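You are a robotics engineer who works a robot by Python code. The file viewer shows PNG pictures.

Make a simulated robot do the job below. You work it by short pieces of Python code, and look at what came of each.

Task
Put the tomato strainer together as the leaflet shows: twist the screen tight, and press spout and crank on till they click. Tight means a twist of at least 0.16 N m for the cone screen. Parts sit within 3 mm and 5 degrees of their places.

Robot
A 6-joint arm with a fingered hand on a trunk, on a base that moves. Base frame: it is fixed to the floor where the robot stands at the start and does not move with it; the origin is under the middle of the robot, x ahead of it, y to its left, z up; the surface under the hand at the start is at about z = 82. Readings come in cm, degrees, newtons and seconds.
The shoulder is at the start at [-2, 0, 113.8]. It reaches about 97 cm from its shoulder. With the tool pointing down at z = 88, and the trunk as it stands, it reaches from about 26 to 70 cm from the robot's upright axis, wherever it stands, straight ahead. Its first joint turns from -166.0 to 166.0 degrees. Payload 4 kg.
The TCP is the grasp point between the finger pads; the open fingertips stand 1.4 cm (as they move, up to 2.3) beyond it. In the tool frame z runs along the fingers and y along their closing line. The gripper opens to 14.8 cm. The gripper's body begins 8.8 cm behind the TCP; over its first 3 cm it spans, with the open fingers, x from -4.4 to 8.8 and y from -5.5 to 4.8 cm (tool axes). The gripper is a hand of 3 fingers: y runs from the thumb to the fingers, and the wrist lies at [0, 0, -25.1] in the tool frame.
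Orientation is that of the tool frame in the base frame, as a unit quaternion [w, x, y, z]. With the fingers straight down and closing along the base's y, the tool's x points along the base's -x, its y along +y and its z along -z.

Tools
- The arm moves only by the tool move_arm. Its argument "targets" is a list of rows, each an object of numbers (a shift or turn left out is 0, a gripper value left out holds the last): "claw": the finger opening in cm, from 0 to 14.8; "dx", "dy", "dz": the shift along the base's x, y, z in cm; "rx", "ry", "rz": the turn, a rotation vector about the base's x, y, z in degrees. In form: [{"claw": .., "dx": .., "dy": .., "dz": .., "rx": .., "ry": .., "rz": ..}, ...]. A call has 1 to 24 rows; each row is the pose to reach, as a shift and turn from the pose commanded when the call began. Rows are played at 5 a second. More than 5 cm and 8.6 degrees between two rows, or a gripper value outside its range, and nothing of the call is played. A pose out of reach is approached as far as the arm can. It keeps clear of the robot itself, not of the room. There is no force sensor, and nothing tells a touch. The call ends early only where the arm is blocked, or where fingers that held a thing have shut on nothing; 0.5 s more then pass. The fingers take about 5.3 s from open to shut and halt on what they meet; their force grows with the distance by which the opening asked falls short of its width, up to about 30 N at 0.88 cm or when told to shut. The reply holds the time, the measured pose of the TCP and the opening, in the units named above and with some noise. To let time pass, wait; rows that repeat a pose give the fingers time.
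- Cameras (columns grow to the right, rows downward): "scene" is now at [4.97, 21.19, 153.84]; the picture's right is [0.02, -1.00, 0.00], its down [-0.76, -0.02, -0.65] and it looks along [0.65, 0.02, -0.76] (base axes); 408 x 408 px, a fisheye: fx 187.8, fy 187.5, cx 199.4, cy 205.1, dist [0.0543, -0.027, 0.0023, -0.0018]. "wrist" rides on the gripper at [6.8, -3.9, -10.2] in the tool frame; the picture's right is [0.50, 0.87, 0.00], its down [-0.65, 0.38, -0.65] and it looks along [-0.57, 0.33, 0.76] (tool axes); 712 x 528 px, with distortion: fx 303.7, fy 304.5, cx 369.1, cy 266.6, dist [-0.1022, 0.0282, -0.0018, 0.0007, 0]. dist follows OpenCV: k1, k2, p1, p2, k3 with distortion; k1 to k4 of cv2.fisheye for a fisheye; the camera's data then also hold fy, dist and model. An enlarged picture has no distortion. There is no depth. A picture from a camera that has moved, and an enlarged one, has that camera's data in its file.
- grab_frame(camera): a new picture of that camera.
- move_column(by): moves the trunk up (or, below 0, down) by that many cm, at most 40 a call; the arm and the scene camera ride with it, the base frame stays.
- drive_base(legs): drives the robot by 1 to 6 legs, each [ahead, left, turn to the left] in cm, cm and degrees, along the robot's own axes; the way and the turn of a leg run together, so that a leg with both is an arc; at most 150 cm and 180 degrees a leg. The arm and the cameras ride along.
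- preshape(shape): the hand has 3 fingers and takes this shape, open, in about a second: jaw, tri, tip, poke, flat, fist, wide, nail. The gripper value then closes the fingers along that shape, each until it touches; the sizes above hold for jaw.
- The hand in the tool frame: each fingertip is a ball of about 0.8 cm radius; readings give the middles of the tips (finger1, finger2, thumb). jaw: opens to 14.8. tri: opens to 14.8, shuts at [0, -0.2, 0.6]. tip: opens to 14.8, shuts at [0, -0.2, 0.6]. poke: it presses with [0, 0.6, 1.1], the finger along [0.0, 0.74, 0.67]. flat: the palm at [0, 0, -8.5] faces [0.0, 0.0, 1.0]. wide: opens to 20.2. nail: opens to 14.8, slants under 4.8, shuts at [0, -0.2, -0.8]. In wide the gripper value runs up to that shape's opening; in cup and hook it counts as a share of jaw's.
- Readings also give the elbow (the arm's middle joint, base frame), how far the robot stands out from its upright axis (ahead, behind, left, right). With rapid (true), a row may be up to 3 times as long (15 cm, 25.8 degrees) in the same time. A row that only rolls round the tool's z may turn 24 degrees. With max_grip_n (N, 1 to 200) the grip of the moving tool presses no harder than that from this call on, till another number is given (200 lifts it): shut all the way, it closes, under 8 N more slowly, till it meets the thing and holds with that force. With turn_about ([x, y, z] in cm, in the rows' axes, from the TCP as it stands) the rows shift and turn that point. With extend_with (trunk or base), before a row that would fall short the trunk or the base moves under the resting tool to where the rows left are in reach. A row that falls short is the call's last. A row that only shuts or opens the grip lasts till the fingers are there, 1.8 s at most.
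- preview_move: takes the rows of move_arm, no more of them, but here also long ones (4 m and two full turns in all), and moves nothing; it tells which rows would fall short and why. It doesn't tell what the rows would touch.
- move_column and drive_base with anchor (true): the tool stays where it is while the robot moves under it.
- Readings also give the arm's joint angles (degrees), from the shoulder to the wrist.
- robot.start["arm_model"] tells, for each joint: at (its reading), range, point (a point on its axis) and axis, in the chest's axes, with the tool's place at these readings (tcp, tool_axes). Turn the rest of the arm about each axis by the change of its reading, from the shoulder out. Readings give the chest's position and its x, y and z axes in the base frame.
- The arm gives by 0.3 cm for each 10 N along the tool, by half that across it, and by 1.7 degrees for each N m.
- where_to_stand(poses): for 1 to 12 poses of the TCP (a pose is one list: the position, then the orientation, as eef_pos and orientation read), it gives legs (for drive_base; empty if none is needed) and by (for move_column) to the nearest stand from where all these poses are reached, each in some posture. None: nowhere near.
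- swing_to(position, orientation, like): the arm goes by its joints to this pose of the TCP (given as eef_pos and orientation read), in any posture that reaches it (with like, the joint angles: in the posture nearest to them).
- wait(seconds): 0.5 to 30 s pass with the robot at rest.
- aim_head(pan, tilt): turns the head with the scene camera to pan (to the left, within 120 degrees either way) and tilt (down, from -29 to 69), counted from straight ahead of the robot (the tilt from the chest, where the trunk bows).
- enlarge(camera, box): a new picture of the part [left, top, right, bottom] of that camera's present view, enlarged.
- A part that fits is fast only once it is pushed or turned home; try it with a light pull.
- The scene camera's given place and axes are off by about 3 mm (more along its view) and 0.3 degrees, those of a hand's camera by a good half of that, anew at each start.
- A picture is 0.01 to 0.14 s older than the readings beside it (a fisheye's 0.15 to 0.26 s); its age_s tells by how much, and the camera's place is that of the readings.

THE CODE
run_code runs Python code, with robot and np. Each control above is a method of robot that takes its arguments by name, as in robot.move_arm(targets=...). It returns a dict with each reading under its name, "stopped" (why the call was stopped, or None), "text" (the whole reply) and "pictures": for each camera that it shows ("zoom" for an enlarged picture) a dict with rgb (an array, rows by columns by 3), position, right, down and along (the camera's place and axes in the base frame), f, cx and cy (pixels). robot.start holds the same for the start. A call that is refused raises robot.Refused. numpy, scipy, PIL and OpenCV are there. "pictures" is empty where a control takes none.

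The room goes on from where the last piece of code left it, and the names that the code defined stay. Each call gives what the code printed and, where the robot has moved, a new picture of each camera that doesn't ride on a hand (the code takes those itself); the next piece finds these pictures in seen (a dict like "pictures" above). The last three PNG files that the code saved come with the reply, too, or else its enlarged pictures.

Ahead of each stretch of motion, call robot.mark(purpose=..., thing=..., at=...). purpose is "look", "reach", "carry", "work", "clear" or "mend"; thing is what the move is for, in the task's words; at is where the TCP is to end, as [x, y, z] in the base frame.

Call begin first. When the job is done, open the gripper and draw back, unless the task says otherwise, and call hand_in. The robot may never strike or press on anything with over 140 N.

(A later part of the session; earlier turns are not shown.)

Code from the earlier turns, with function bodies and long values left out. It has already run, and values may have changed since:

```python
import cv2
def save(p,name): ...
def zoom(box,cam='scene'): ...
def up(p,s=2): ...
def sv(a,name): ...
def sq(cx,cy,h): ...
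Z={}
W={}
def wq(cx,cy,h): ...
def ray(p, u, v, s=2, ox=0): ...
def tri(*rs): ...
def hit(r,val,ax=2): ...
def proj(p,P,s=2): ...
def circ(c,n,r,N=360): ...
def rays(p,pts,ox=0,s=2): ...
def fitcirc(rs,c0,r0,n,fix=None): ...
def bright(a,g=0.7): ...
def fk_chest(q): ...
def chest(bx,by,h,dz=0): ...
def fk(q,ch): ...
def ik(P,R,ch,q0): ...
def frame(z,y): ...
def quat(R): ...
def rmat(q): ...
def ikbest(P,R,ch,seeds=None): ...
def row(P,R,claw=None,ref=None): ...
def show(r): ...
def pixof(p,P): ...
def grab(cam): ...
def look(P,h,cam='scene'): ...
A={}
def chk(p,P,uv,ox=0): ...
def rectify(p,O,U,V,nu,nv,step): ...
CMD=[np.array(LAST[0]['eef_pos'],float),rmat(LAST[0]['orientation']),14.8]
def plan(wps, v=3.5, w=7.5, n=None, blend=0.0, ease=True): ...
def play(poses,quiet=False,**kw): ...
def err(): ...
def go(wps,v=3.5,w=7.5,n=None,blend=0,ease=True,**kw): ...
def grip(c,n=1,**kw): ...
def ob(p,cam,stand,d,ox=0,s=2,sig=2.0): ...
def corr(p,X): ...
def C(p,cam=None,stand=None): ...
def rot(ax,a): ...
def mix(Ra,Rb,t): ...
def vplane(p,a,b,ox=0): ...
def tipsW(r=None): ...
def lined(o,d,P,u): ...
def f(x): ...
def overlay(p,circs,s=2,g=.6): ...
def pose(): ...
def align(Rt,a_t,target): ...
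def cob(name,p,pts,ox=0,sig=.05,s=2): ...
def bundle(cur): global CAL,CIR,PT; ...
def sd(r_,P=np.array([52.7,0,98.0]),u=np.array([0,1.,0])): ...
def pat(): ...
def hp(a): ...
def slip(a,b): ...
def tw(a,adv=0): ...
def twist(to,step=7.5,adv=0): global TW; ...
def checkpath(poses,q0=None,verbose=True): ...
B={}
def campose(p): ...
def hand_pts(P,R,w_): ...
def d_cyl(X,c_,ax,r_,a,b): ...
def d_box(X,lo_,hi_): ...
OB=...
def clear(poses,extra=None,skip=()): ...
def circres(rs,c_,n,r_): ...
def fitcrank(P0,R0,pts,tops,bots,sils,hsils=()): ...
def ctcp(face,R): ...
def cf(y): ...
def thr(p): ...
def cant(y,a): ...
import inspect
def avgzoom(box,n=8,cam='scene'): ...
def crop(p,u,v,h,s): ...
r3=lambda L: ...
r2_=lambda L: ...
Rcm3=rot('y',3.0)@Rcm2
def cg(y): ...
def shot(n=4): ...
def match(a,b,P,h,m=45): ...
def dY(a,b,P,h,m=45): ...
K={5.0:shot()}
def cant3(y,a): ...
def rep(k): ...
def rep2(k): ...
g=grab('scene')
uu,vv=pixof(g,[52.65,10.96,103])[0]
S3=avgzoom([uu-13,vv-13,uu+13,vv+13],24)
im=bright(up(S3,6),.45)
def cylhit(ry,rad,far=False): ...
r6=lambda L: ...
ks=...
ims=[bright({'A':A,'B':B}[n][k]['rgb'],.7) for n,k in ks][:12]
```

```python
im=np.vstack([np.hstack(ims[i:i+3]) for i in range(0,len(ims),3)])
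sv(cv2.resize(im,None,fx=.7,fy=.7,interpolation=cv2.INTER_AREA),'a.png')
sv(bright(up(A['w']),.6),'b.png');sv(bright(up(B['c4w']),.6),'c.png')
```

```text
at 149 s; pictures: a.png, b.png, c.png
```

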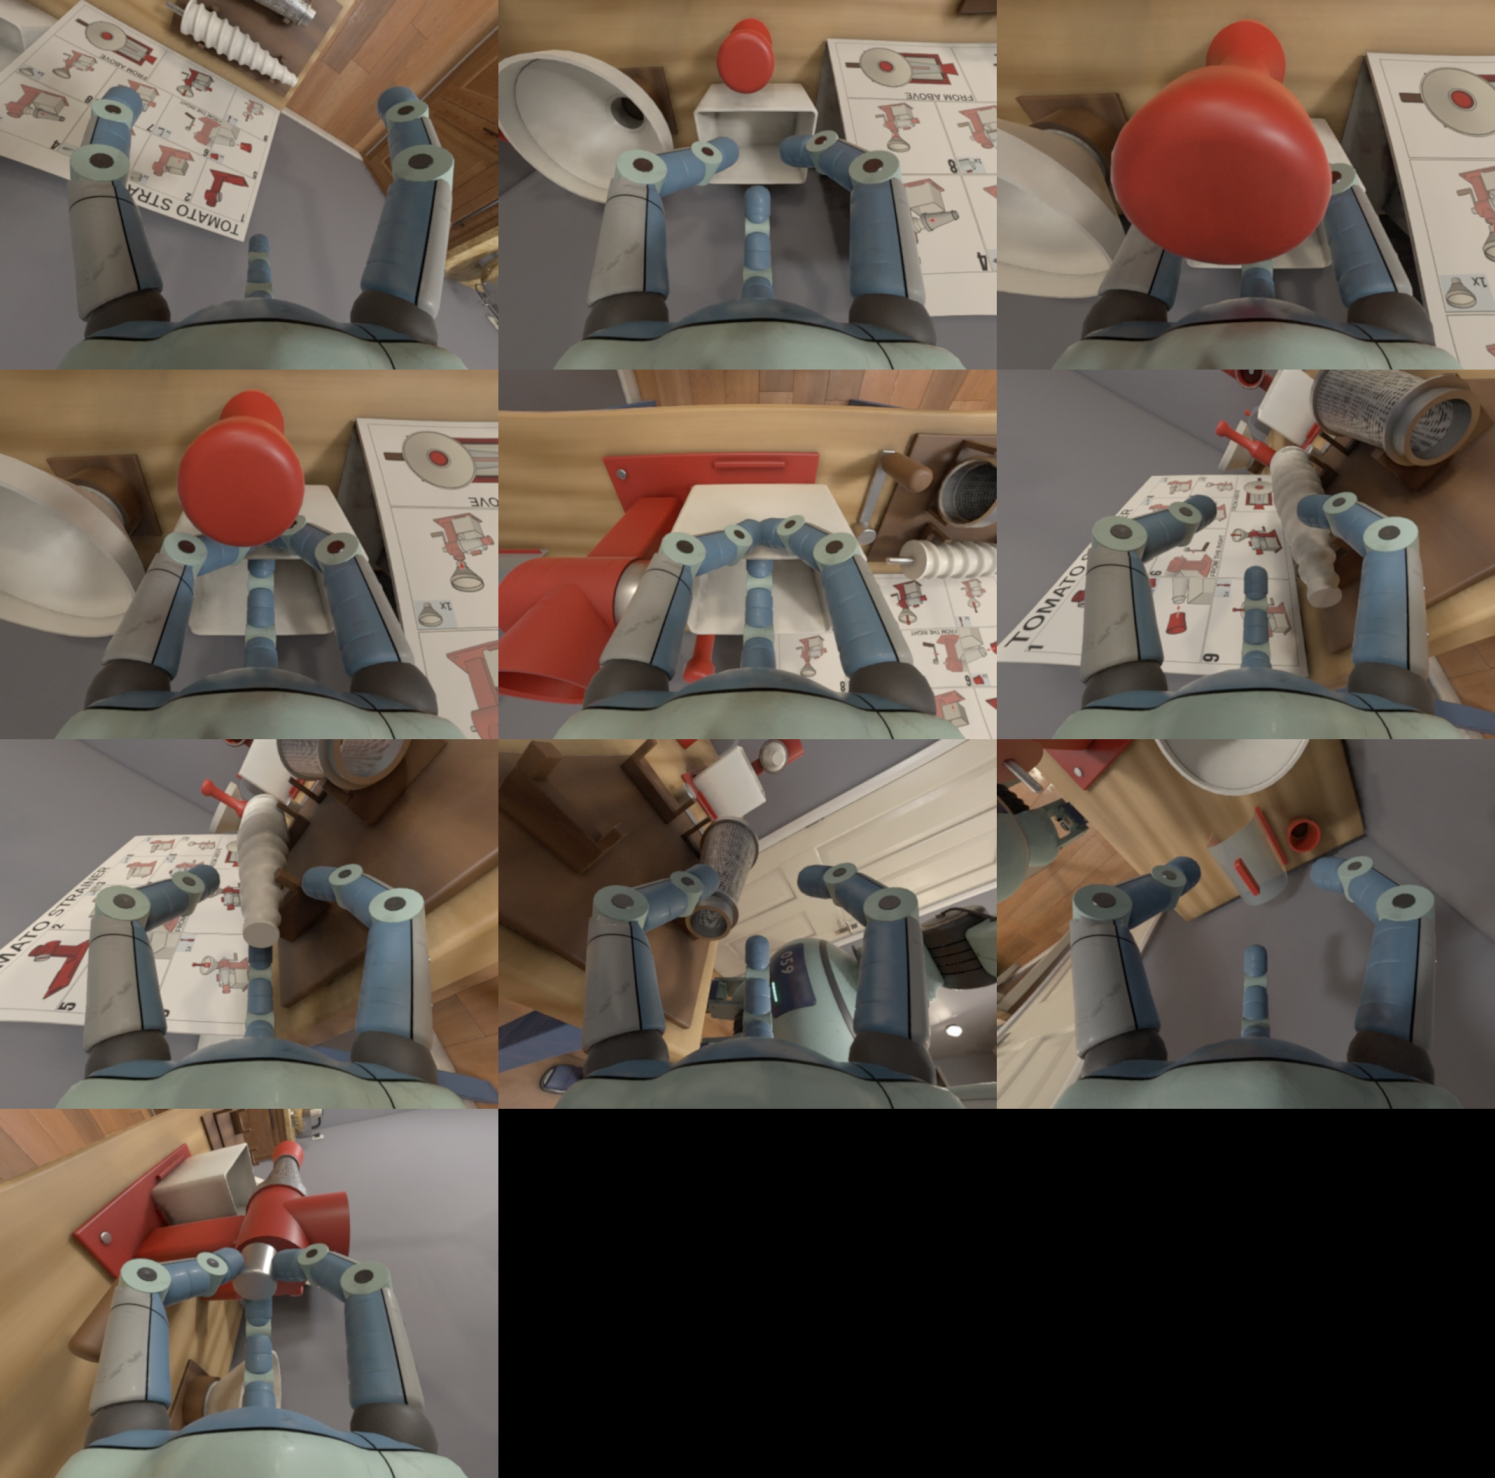

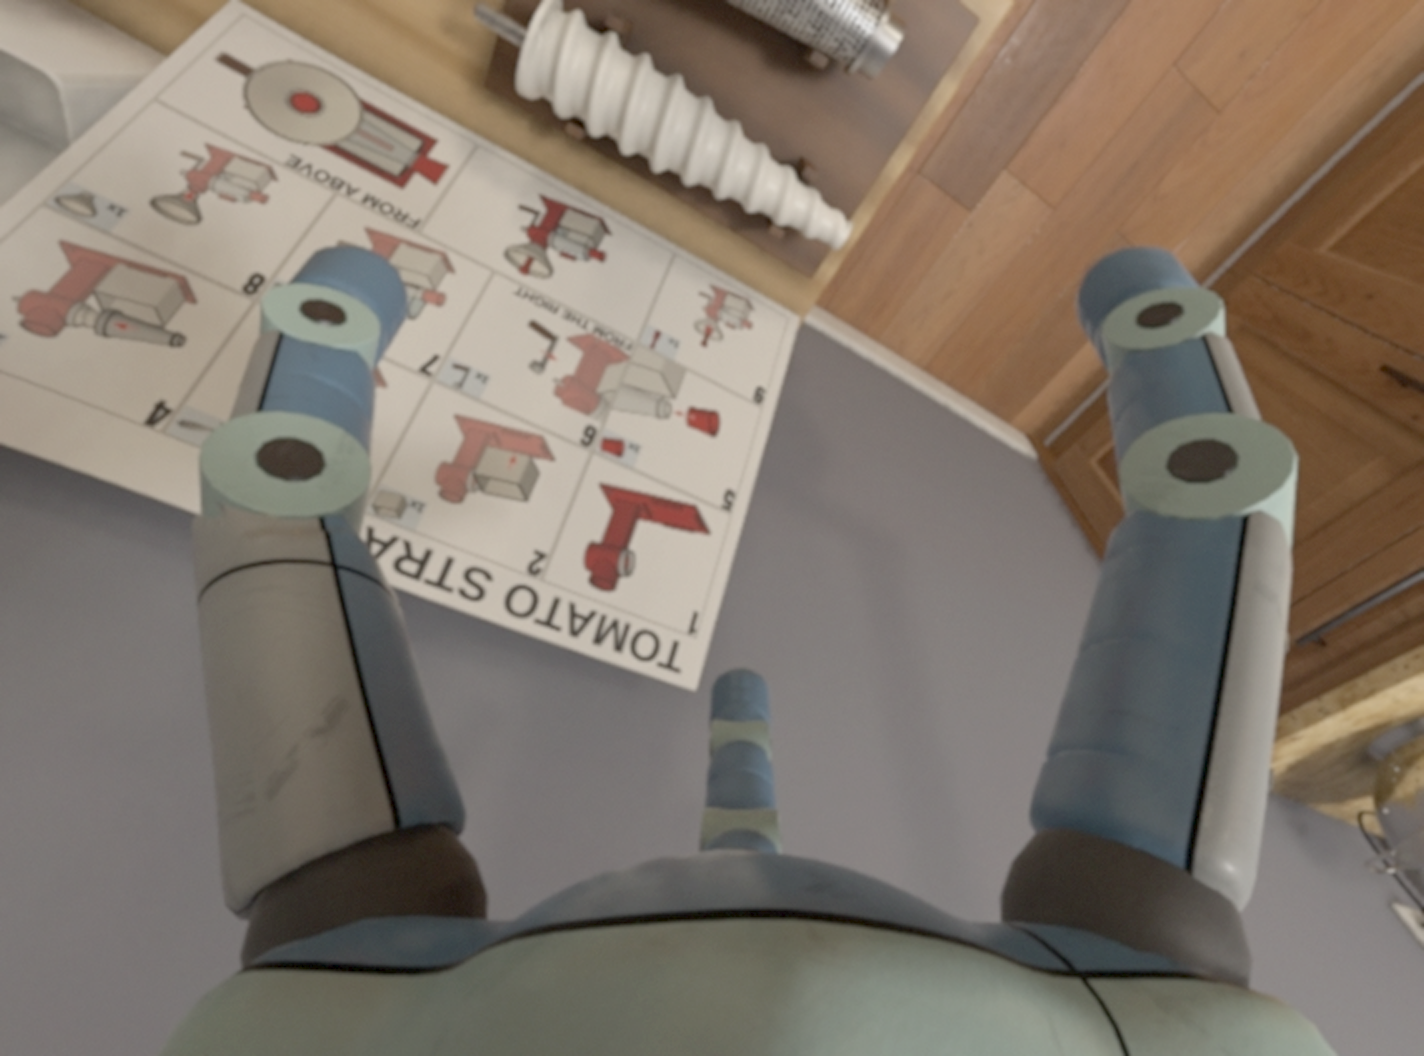

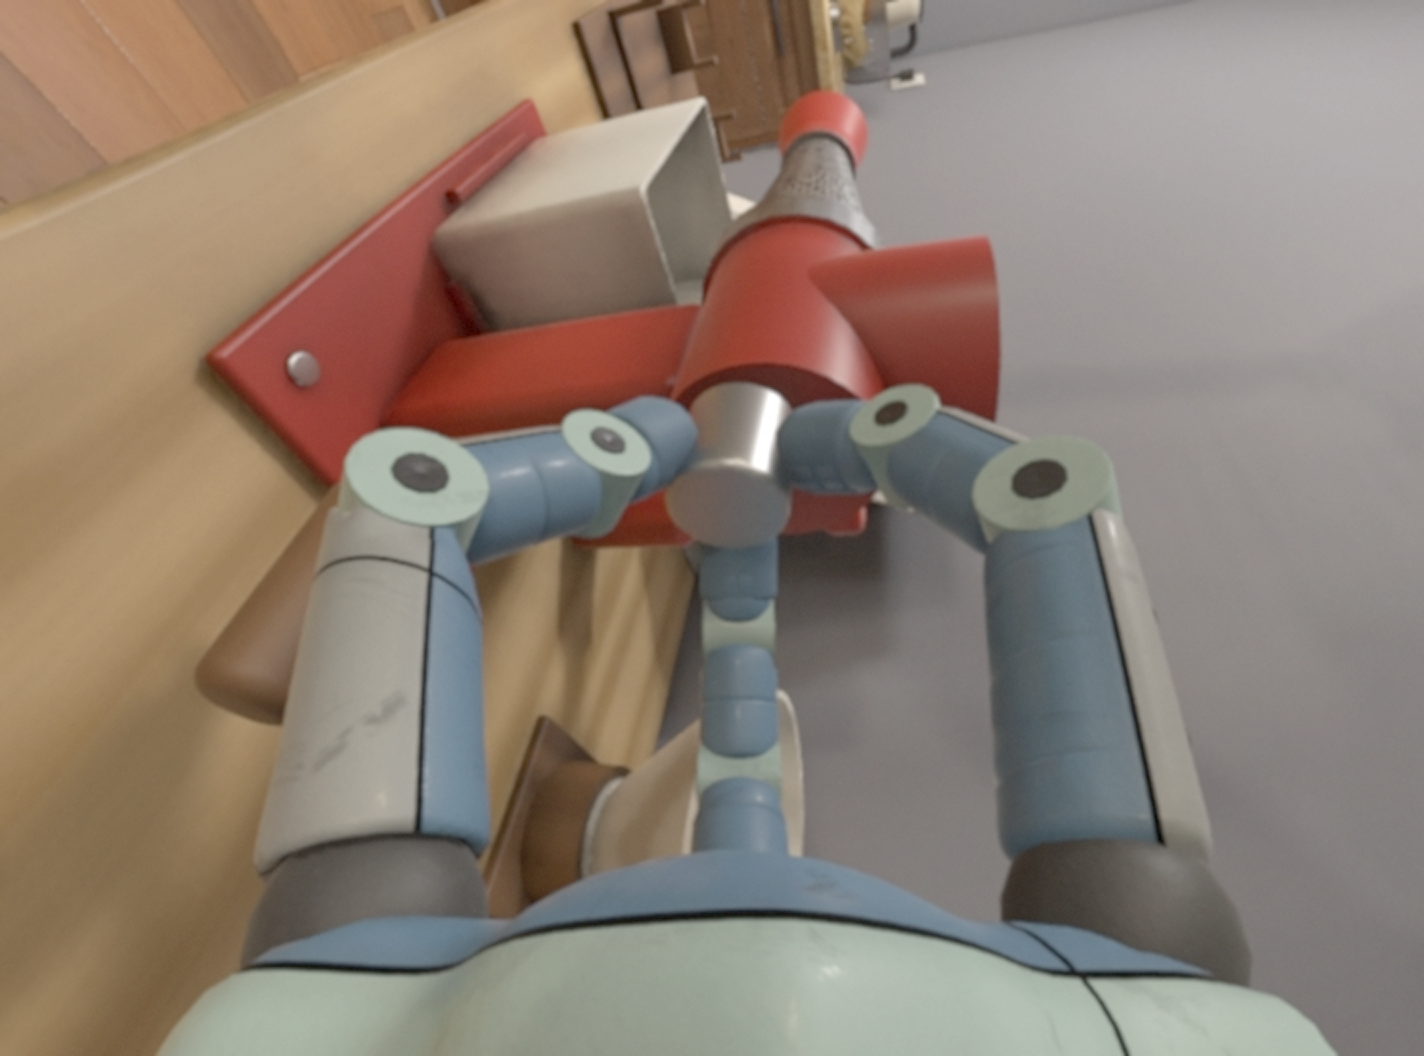

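```python
pw=C(grab('wrist'));P,R=pose()
def toolray(u,v):
    o,d=ray(pw,u,v,s=2);return R.T@(o-P),R.T@d
print(toolray(700,500)[0])
u1=np.array([np.cos(np.radians(30)),np.sin(np.radians(30)),0]);n1_=np.array([u1[1],-u1[0],0])
FJ={}
for rr,(dip,pip) in {1.8:((891,412),(1039,479)),4.55:((1026,363),(1166,463)),8.2:((1160,314),(1202,460))}.items():
    out=[]
    for uv_,off_ in ((dip,1.0),(pip,1.1)):
        o,d=toolray(*uv_);X=o+d*(off_-o@n1_)/(d@n1_);out.append([X@u1,X[2]])
    FJ[rr]=np.array(out);tip=np.array([rr,.55])
    print(rr,FJ[rr].ravel(),'L',np.linalg.norm(FJ[rr][0]-tip).round(2),np.linalg.norm(FJ[rr][0]-FJ[rr][1]).round(2),'ang',np.degrees(np.arctan2(FJ[rr][0,0]-rr,.55-FJ[rr][0,1])).round(0),np.degrees(np.arctan2(FJ[rr][1,0]-FJ[rr][0,0],FJ[rr][0,1]-FJ[rr][1,1])).round(0))
```

```text
[  7.01  -3.74 -10.25]
1.8 [ 3.84 -1.09  5.26 -4.15] L 2.62 3.37 ang 51.0 25.0
4.55 [ 6.05 -1.46  6.53 -4.71] L 2.51 3.29 ang 37.0 8.0
8.2 [ 7.97 -1.76  6.84 -4.88] L 2.32 3.31 ang -6.0 -20.0
at 149 s; pictures: none, as the robot has not moved
```

```python
def tipr(w_): return np.interp(w_,[0,2,3.7,4,5.5,7.5,14.8],[.6,1.65,2.25,2.8,3.55,4.55,8.2])
def hand_pts(P,R,w_):
    r_=tipr(w_);pts=[];ks=sorted(FJ)
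    J=np.array([np.polyval(np.polyfit(ks,[FJ[k].ravel()[i] for k in ks],2),r_) for i in range(4)]).reshape(2,2)
    ch=np.array([[r_,.55],J[0],J[1],[3.8,-9.0]]);rd=[.9,1.1,1.25,1.2]
    for a in np.radians([30,150,270]):
        u=np.array([np.cos(a),np.sin(a),0])
        for t in (0,.5,1,1.5,2,2.33,2.66,3):
            pts.append((u*np.interp(t,range(4),ch[:,0])+[0,0,np.interp(t,range(4),ch[:,1])],np.interp(t,range(4),rd)))
    pts+=[(np.array([0,0,-12.5]),4.3),(np.array([0,0,-17]),3.5),(np.array([0,0,-20.5]),4),(np.array([0,0,-25.1]),4.3),(np.array([7.4,-4.25,-10.9]),1.9)]
    return np.array([P+R@p for p,_ in pts]),np.array([x for _,x in pts])
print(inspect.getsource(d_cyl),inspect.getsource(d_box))
def d_tube(X,c,r0,r1,z0,z1):
    rr=np.hypot(X[:,0]-c[0],X[:,1]-c[1]);a=np.maximum(r0-rr,rr-r1);b=np.maximum(z0-X[:,2],X[:,2]-z1)
    return np.hypot(np.maximum(a,0),np.maximum(b,0))+np.minimum(np.maximum(a,b),0)
def d_ycyl(X,c,r,y0,y1): return d_tube(X[:,[0,2,1]],c,-9,r,y0,y1)
OB['throat']=lambda X:d_tube(X,(52.6,10.96),2.66,3.2,99,104.6)
OB['barrel']=lambda X:np.maximum(d_ycyl(X,(52.63,98.05),3.35,6.05,16),2.1-np.hypot(X[:,0]-52.6,X[:,1]-10.96))
OB['hub']=lambda X:d_ycyl(X,(52.63,98.0),1.31,3.4,6.0)
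OB['carm']=lambda X:d_tube(X,(52.63,5.7),-9,.75,87.2,97)
OB['chandle']=lambda X:d_ycyl(X,(52.63,88.1),1.3,-2.1,5.5)
def pinch(Ap,Bp,rho=8.0):
    Ap=np.array(Ap,float);Bp=np.array(Bp,float);D=np.linalg.norm(Ap-Bp);e1=(Ap-Bp)/D;r_=D/np.sqrt(3)
    h=np.cross(e1,[0,0,1]);h/=np.linalg.norm(h);upv=np.cross(h,e1);e2=h*np.cos(np.radians(rho))-upv*np.sin(np.radians(rho))
    Tm=np.array([[.5,.8660254,0],[-.8660254,.5,0],[0,0,1]]).T
    R=np.stack([e1,e2,np.cross(e1,e2)],1)@Tm.T
    return Ap-R@(u1*r_+[0,0,.57]),R,float(2*r_-1.6)
PH,RH,cH=pinch([52.5,11.4,101.5],[52.2,1.95,99.0]);print(PH,RH,cH)
Rrel=rot('y',8.0)@Rcm3;Prel=np.array([52.63,5.8,98.0])+rot('y',8.0)@(cg(5.8)+[0,0,-.25]-[52.63,5.8,98.0])
sav=[CMD[0].copy(),CMD[1].copy(),CMD[2]]
CMD[0],CMD[1],CMD[2]=Prel,Rrel,4.6
psH=plan([(Prel+[0.1,-2.6,1.0],mix(Rrel,RH,.2),6.2),([54.2,1.6,103.5],mix(Rrel,RH,.62),8.6),(PH+[0,-2.5,5.3],mix(Rrel,RH,.92),cH),(PH+[0,0,4.9],RH,cH),(PH+[0,0,3.6],RH,cH)],v=2.2,w=6.5,blend=1.0)
CMD[:]=sav
checkpath(psH,verbose=2)
for i in range(len(psH)): clear(psH[i:i+1])
clear([(PH,RH,cH)]);clear([(PH+[0,-.7,-1],RH,cH)])
print(robot.preview_move(targets=[row(*p) for p in psH+[(PH+[0,0,-1.5],RH,cH)]])['text'][:400])
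```

```text
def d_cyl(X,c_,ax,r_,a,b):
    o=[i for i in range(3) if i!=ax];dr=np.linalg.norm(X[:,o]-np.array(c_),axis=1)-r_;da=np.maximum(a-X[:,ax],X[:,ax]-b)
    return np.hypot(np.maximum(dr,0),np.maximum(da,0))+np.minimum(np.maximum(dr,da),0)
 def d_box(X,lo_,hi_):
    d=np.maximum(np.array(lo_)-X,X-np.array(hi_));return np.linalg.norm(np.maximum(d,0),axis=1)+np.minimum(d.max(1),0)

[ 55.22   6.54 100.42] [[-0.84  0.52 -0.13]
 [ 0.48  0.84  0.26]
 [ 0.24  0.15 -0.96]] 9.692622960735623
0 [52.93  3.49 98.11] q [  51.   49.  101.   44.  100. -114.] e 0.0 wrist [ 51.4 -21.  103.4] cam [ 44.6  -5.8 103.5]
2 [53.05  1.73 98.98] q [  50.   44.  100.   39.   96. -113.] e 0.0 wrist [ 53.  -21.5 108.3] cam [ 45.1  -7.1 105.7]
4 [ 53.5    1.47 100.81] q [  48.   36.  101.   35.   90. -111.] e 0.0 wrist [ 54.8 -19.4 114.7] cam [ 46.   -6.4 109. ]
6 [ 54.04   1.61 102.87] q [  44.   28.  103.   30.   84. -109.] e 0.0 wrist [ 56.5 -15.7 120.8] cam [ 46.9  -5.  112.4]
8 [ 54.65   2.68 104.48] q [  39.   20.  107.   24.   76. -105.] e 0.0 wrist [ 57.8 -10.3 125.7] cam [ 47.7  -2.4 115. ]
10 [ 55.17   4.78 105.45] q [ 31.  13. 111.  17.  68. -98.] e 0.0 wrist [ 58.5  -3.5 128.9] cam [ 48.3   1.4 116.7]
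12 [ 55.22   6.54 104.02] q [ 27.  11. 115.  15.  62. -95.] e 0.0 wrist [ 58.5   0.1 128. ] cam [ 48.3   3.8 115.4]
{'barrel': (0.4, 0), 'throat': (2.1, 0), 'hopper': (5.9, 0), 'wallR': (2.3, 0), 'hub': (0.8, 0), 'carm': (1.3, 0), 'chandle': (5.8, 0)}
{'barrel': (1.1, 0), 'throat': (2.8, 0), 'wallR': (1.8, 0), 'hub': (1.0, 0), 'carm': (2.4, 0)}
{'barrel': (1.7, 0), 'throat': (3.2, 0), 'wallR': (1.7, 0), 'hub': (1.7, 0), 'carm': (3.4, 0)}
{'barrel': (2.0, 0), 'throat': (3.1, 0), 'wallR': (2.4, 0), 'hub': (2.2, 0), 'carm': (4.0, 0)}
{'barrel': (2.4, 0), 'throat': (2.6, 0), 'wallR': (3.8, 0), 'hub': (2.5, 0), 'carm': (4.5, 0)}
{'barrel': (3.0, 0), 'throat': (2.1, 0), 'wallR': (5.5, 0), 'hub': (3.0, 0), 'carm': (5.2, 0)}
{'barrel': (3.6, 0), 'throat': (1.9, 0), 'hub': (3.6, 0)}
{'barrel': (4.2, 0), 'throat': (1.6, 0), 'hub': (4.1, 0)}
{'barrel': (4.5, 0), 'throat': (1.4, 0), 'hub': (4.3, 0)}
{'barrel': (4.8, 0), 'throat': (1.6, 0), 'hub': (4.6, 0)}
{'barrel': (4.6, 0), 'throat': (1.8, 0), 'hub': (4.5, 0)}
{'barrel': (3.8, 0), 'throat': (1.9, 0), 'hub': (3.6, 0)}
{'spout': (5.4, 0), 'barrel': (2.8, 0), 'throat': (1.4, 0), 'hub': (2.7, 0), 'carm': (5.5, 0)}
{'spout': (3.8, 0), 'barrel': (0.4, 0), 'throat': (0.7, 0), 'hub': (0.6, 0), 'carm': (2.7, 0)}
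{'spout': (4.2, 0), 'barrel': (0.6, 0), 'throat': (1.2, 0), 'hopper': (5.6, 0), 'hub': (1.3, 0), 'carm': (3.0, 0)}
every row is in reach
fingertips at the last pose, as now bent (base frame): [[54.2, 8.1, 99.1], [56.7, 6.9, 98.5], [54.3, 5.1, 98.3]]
at 149 s; pictures: scene
```

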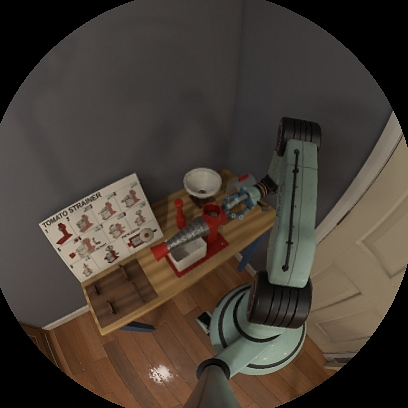

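```python
robot.mark(purpose='mend',thing='crank',at=[float(x) for x in Prel])
go([(Prel,Rrel,0.0)],n=3)
grip(4.6)
K['rel']=shot()
B['c17']=zoom([219,110,519,332],'wrist')
sv(np.hstack([thr(K['clear2']),thr(K['pull3']),thr(K['rel'])]),'a.png')
sv(np.hstack([bright(up(K['on3']),.6),bright(up(K['rel']),.6)]),'b.png');sv(bright(up(B['c17']),.6),'c.png')
```

```text
t 149.9 stopped None pos [52.99, 3.87, 97.99] q [-0.265, 0.364, 0.673, 0.587] w 3.1 
 tips [[1.74, 0.85, 0.29], [-1.08, 1.06, 0.16], [-0.03, -1.89, 0.25]] J [50.5, 50.6, 0.0, 101.2, 45.1, 100.9, -114.2] base [22.01, 18.9, -0.1] trunk [-28.7, 3.0]
 err [ 0.08 -0.1   0.07] [ 0.07 -0.08  0.2 ]
t 151.1 stopped None pos [52.99, 3.86, 97.98] q [-0.264, 0.365, 0.672, 0.587] w 4.6 
 tips [[2.59, 1.48, 0.64], [-2.64, 1.45, 0.57], [0.1, -3.03, 0.61]] J [50.5, 50.6, 0.0, 101.2, 45.1, 100.8, -114.2] base [22.01, 18.91, -0.1] trunk [-28.7, 3.0]
 err [ 0.08 -0.11  0.06] [ 0.07 -0.06  0.02]
at 151 s; pictures: scene, a.png, b.png, c.png
```

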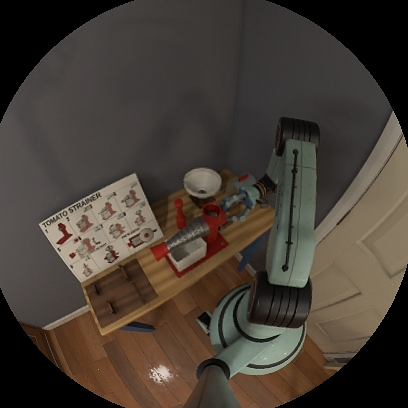

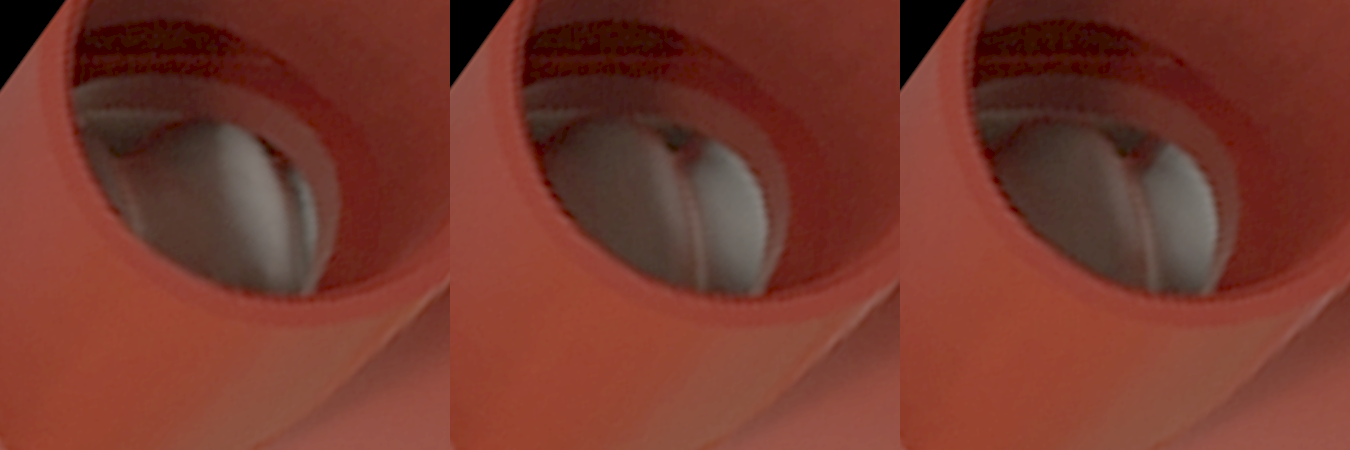

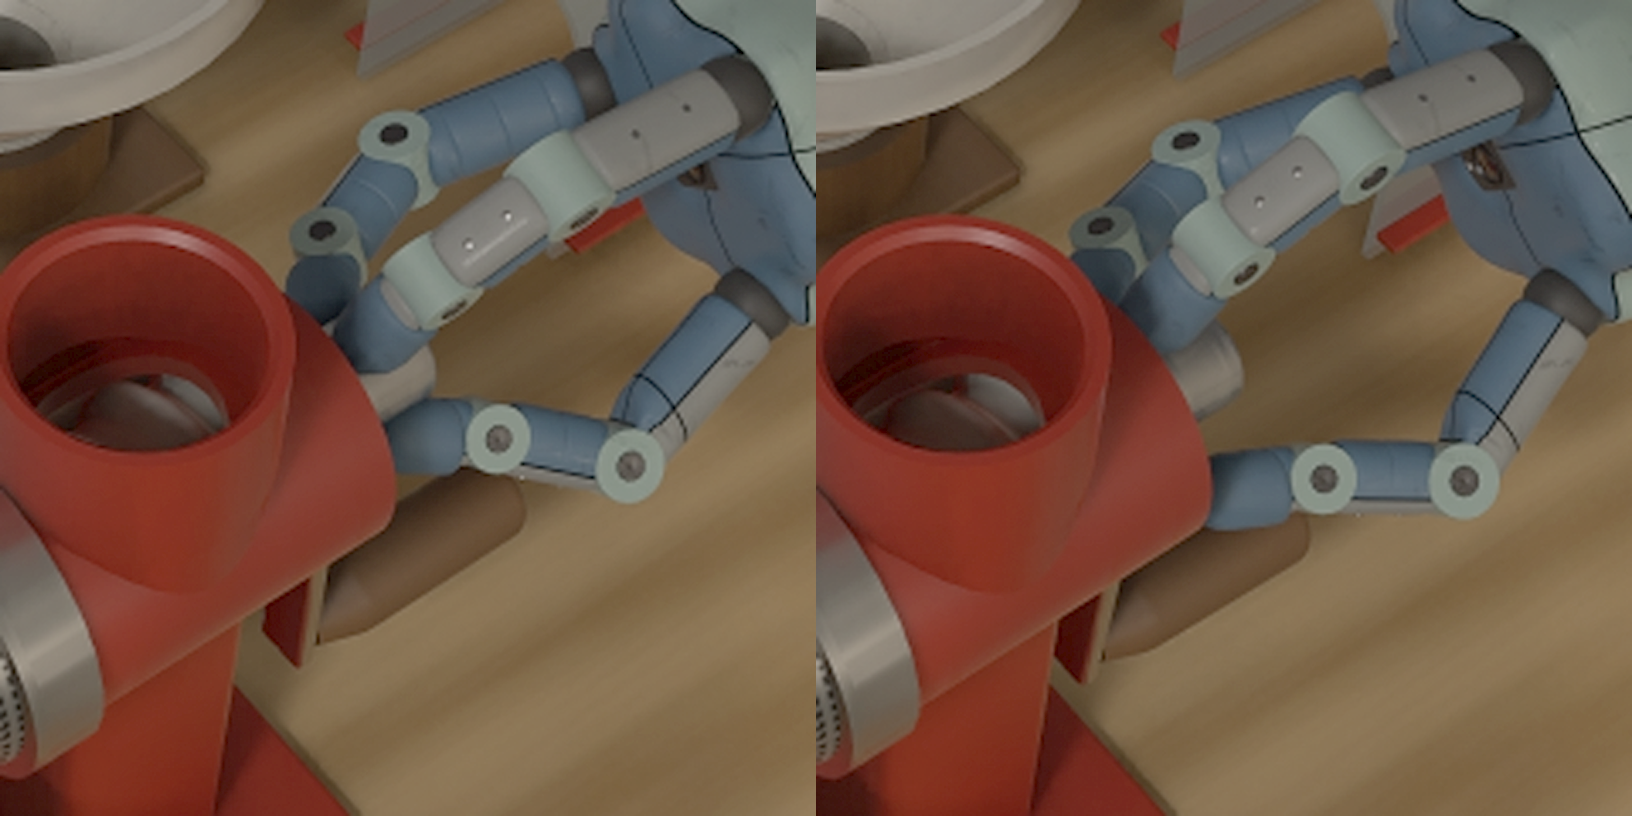

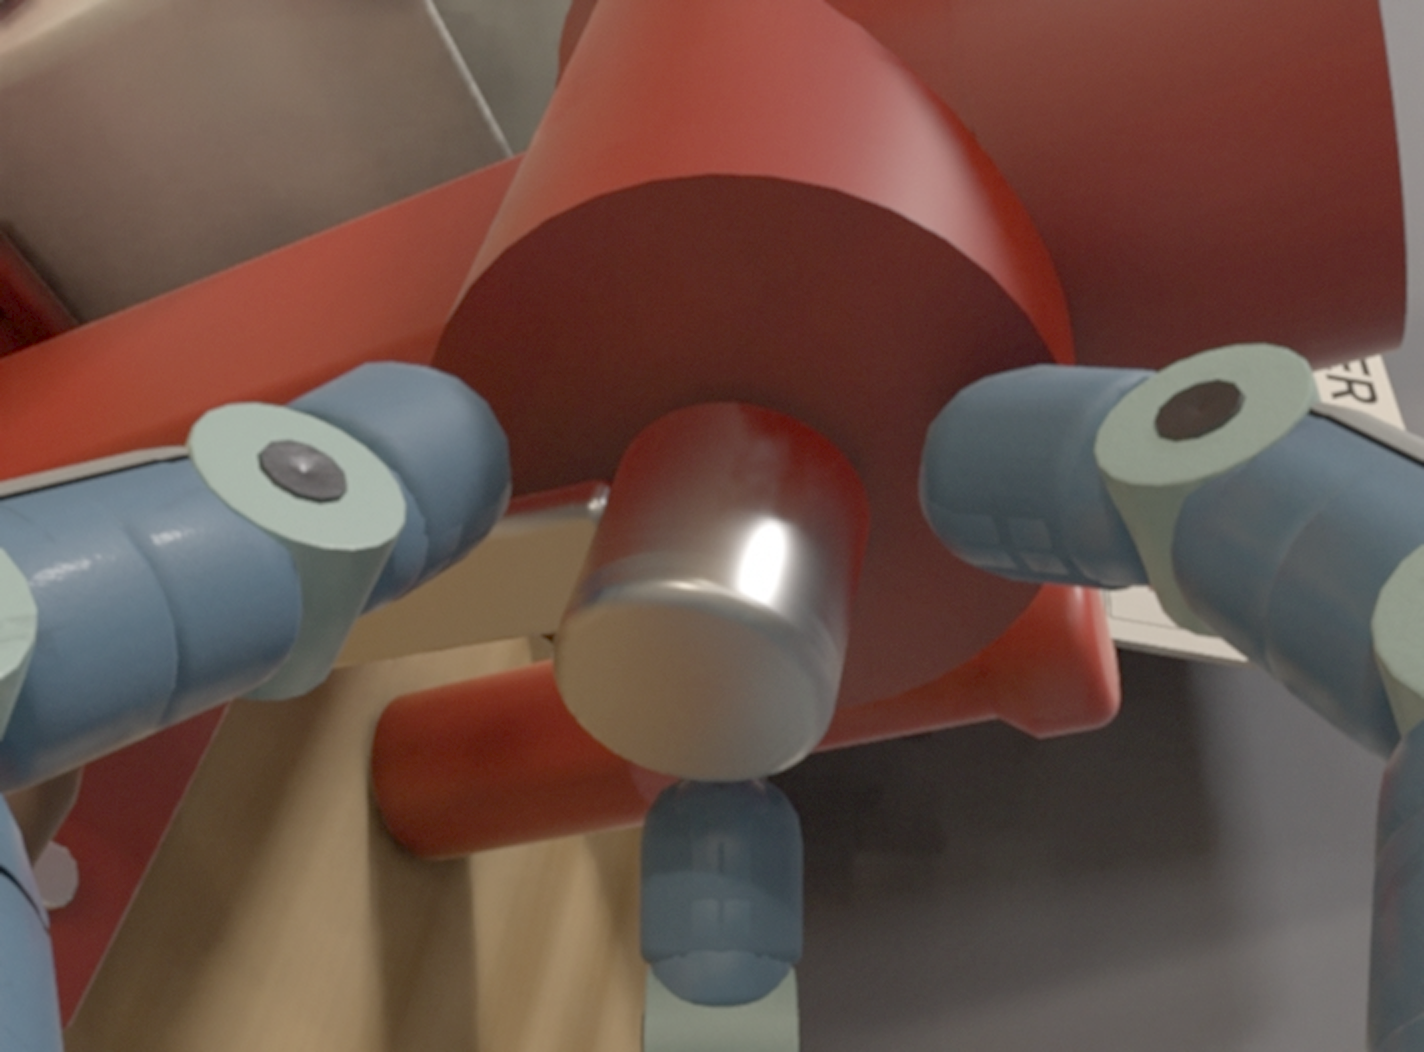

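```python
robot.mark(purpose='mend',thing='crank',at=[float(x) for x in PH])
play(psH)
print(tipsW())
K['h1']=shot()
B['h1']=grab('wrist');B['h1z']=zoom([189,90,569,372],'wrist')
sv(bright(up(K['h1'],3),.6),'a.png')
cs=[([52.63,6.05,98.05],[0,1,0],3.35),([52.63,3.3,98.0],[0,1,0],1.29),([52.6,10.96,104.6],[0,0,1],3.2)]
sv(overlay(C(B['h1z']),cs),'b.png');sv(bright(up(B['h1']),.6),'c.png')
```

```text
t 154.1 stopped None pos [55.28, 6.47, 103.94] q [-0.1, 0.263, 0.954, 0.107] w 9.64 
 tips [[4.86, 2.81, 0.59], [-4.91, 2.85, 0.7], [-0.02, -5.61, 0.6]] J [26.8, 11.3, 0.0, 114.8, 14.3, 62.4, -94.3] base [22.01, 18.9, -0.1] trunk [-28.7, 3.0]
 err [ 0.06 -0.07 -0.08] [-0.05  0.21 -0.02]
[[ 52.58  11.31 105.  ]
 [ 60.81   6.68 102.49]
 [ 52.28   1.91 102.51]]
at 154 s; pictures: scene, a.png, b.png, c.png
```

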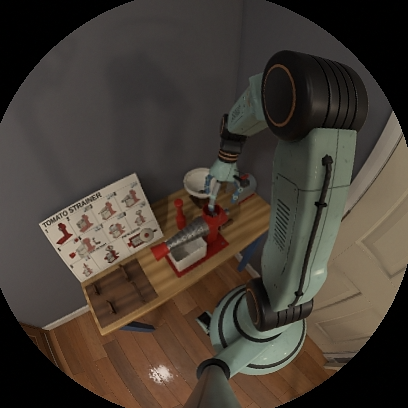

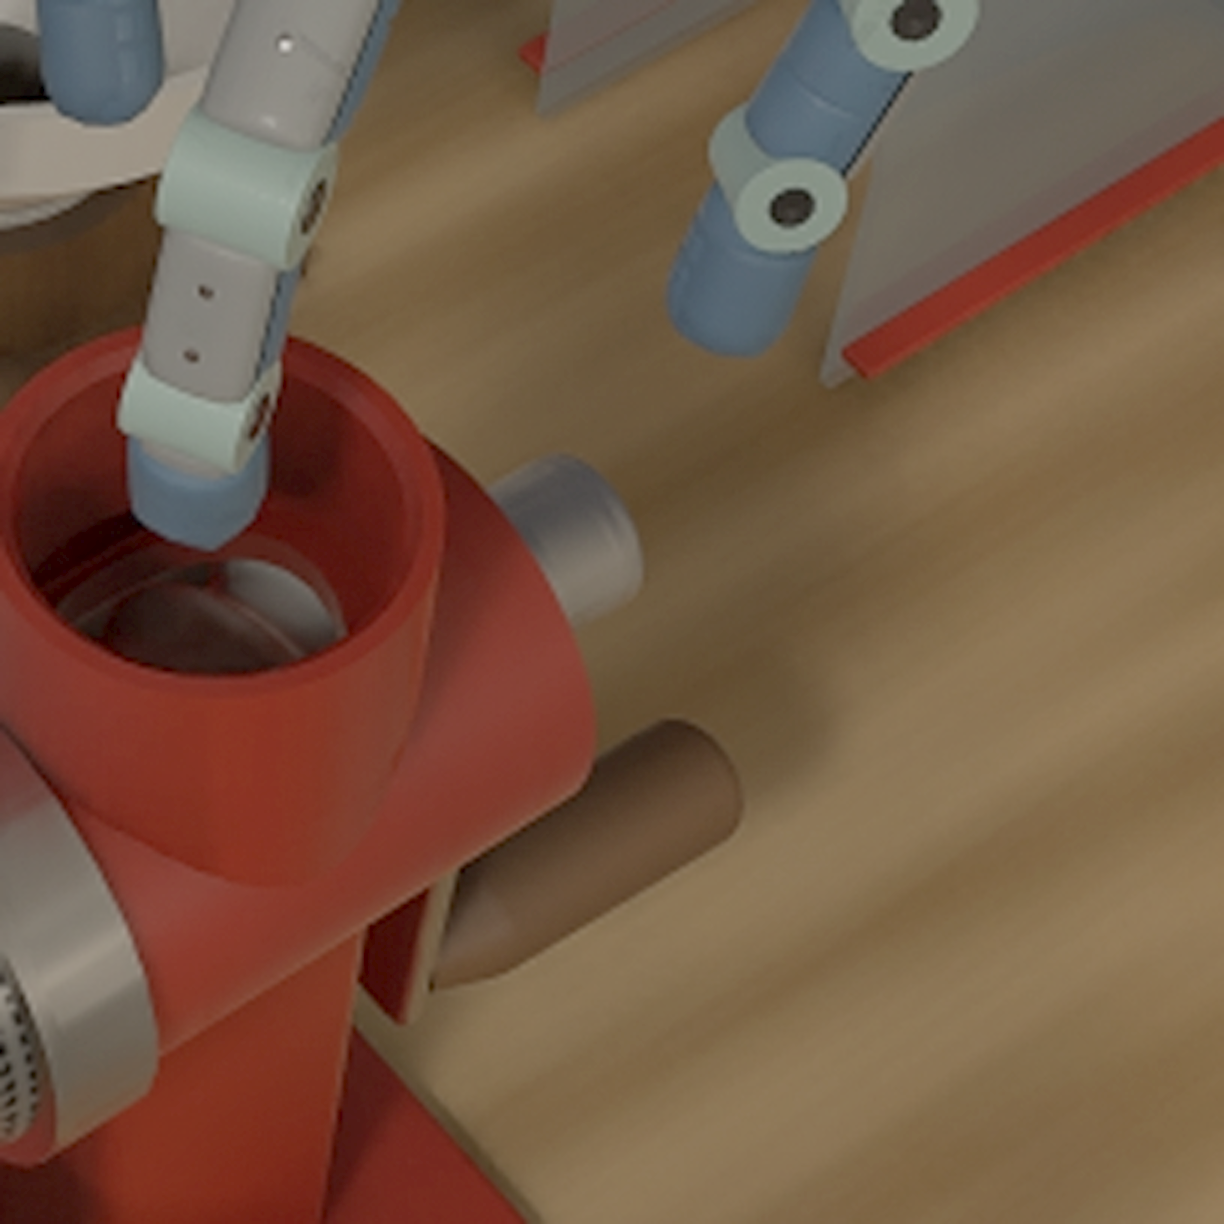

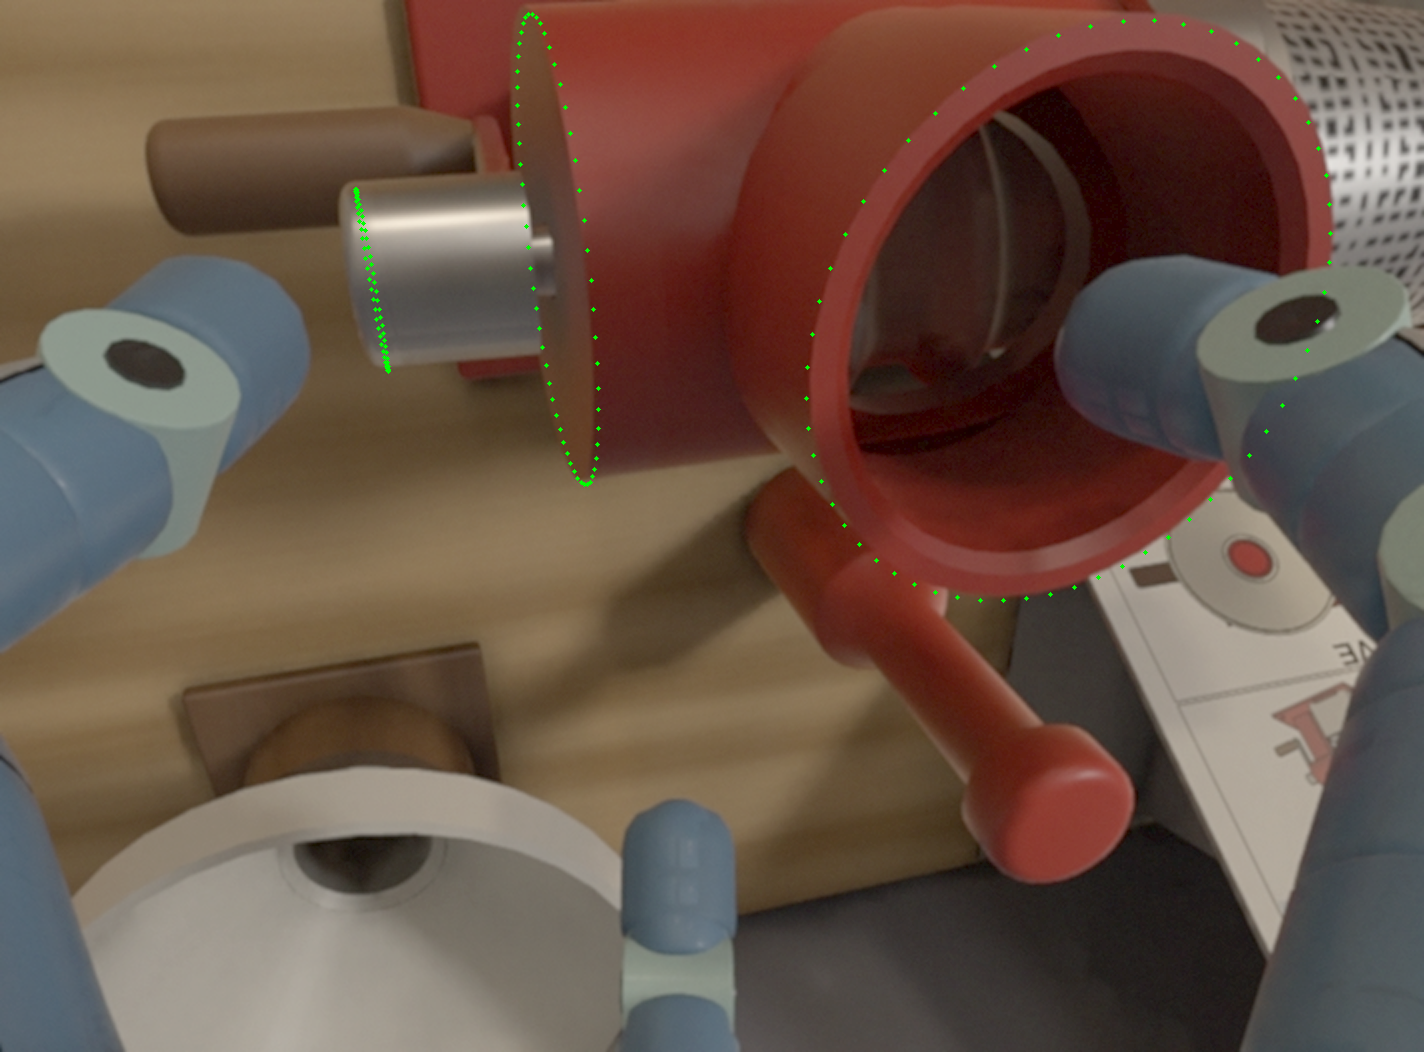

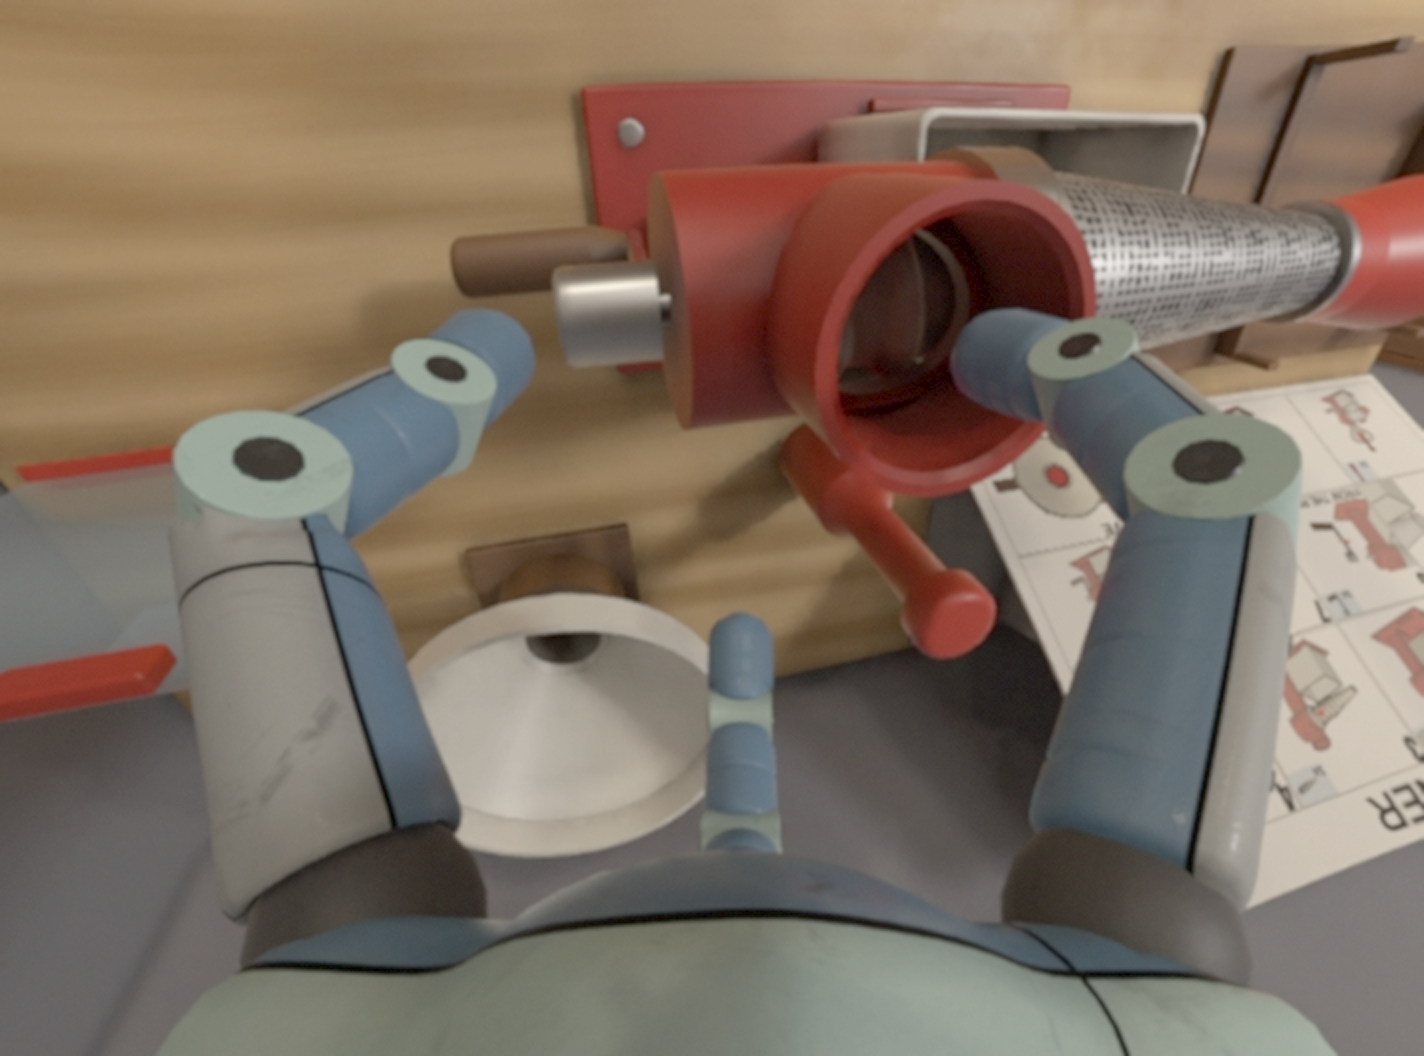

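```python
robot.mark(purpose='mend',thing='auger',at=[float(x) for x in PH+[0,0,-.5]])
play([(PH+[0,0,z],RH,cH) for z in (3.1,2.2,1.4,.8,.3,-.15,-.5)])
print(tipsW())
K['h2']=shot();print(K['h1']['position'],K['h2']['position'])
WB=[189,90,569,372]
B['h2z']=zoom(WB,'wrist')
sv(bright(up(K['h2'],3),.6),'a.png')
cs=[([52.63,6.05,98.05],[0,1,0],3.35),([52.63,3.1,98.0],[0,1,0],1.29),([52.6,10.96,104.6],[0,0,1],3.2)]
sv(overlay(C(B['h2z']),cs),'b.png')
```

```text
t 155.9 stopped None pos [55.37, 6.29, 100.02] q [-0.102, 0.264, 0.953, 0.111] w 9.72 
 tips [[5.01, 2.8, 0.44], [-4.91, 2.85, 0.7], [-0.02, -5.61, 0.6]] J [26.8, 15.6, 0.0, 116.5, 15.7, 57.1, -96.3] base [22.01, 18.9, -0.1] trunk [-28.7, 3.0]
 err [ 0.15 -0.25  0.1 ] [ 0.44  0.33 -0.18]
[[ 52.57  11.15 101.31]
 [ 60.9    6.5   98.56]
 [ 52.36   1.75  98.56]]
[ 25.27  35.19 153.5 ] [ 25.22  35.23 153.51]
at 156 s; pictures: scene, a.png, b.png
```

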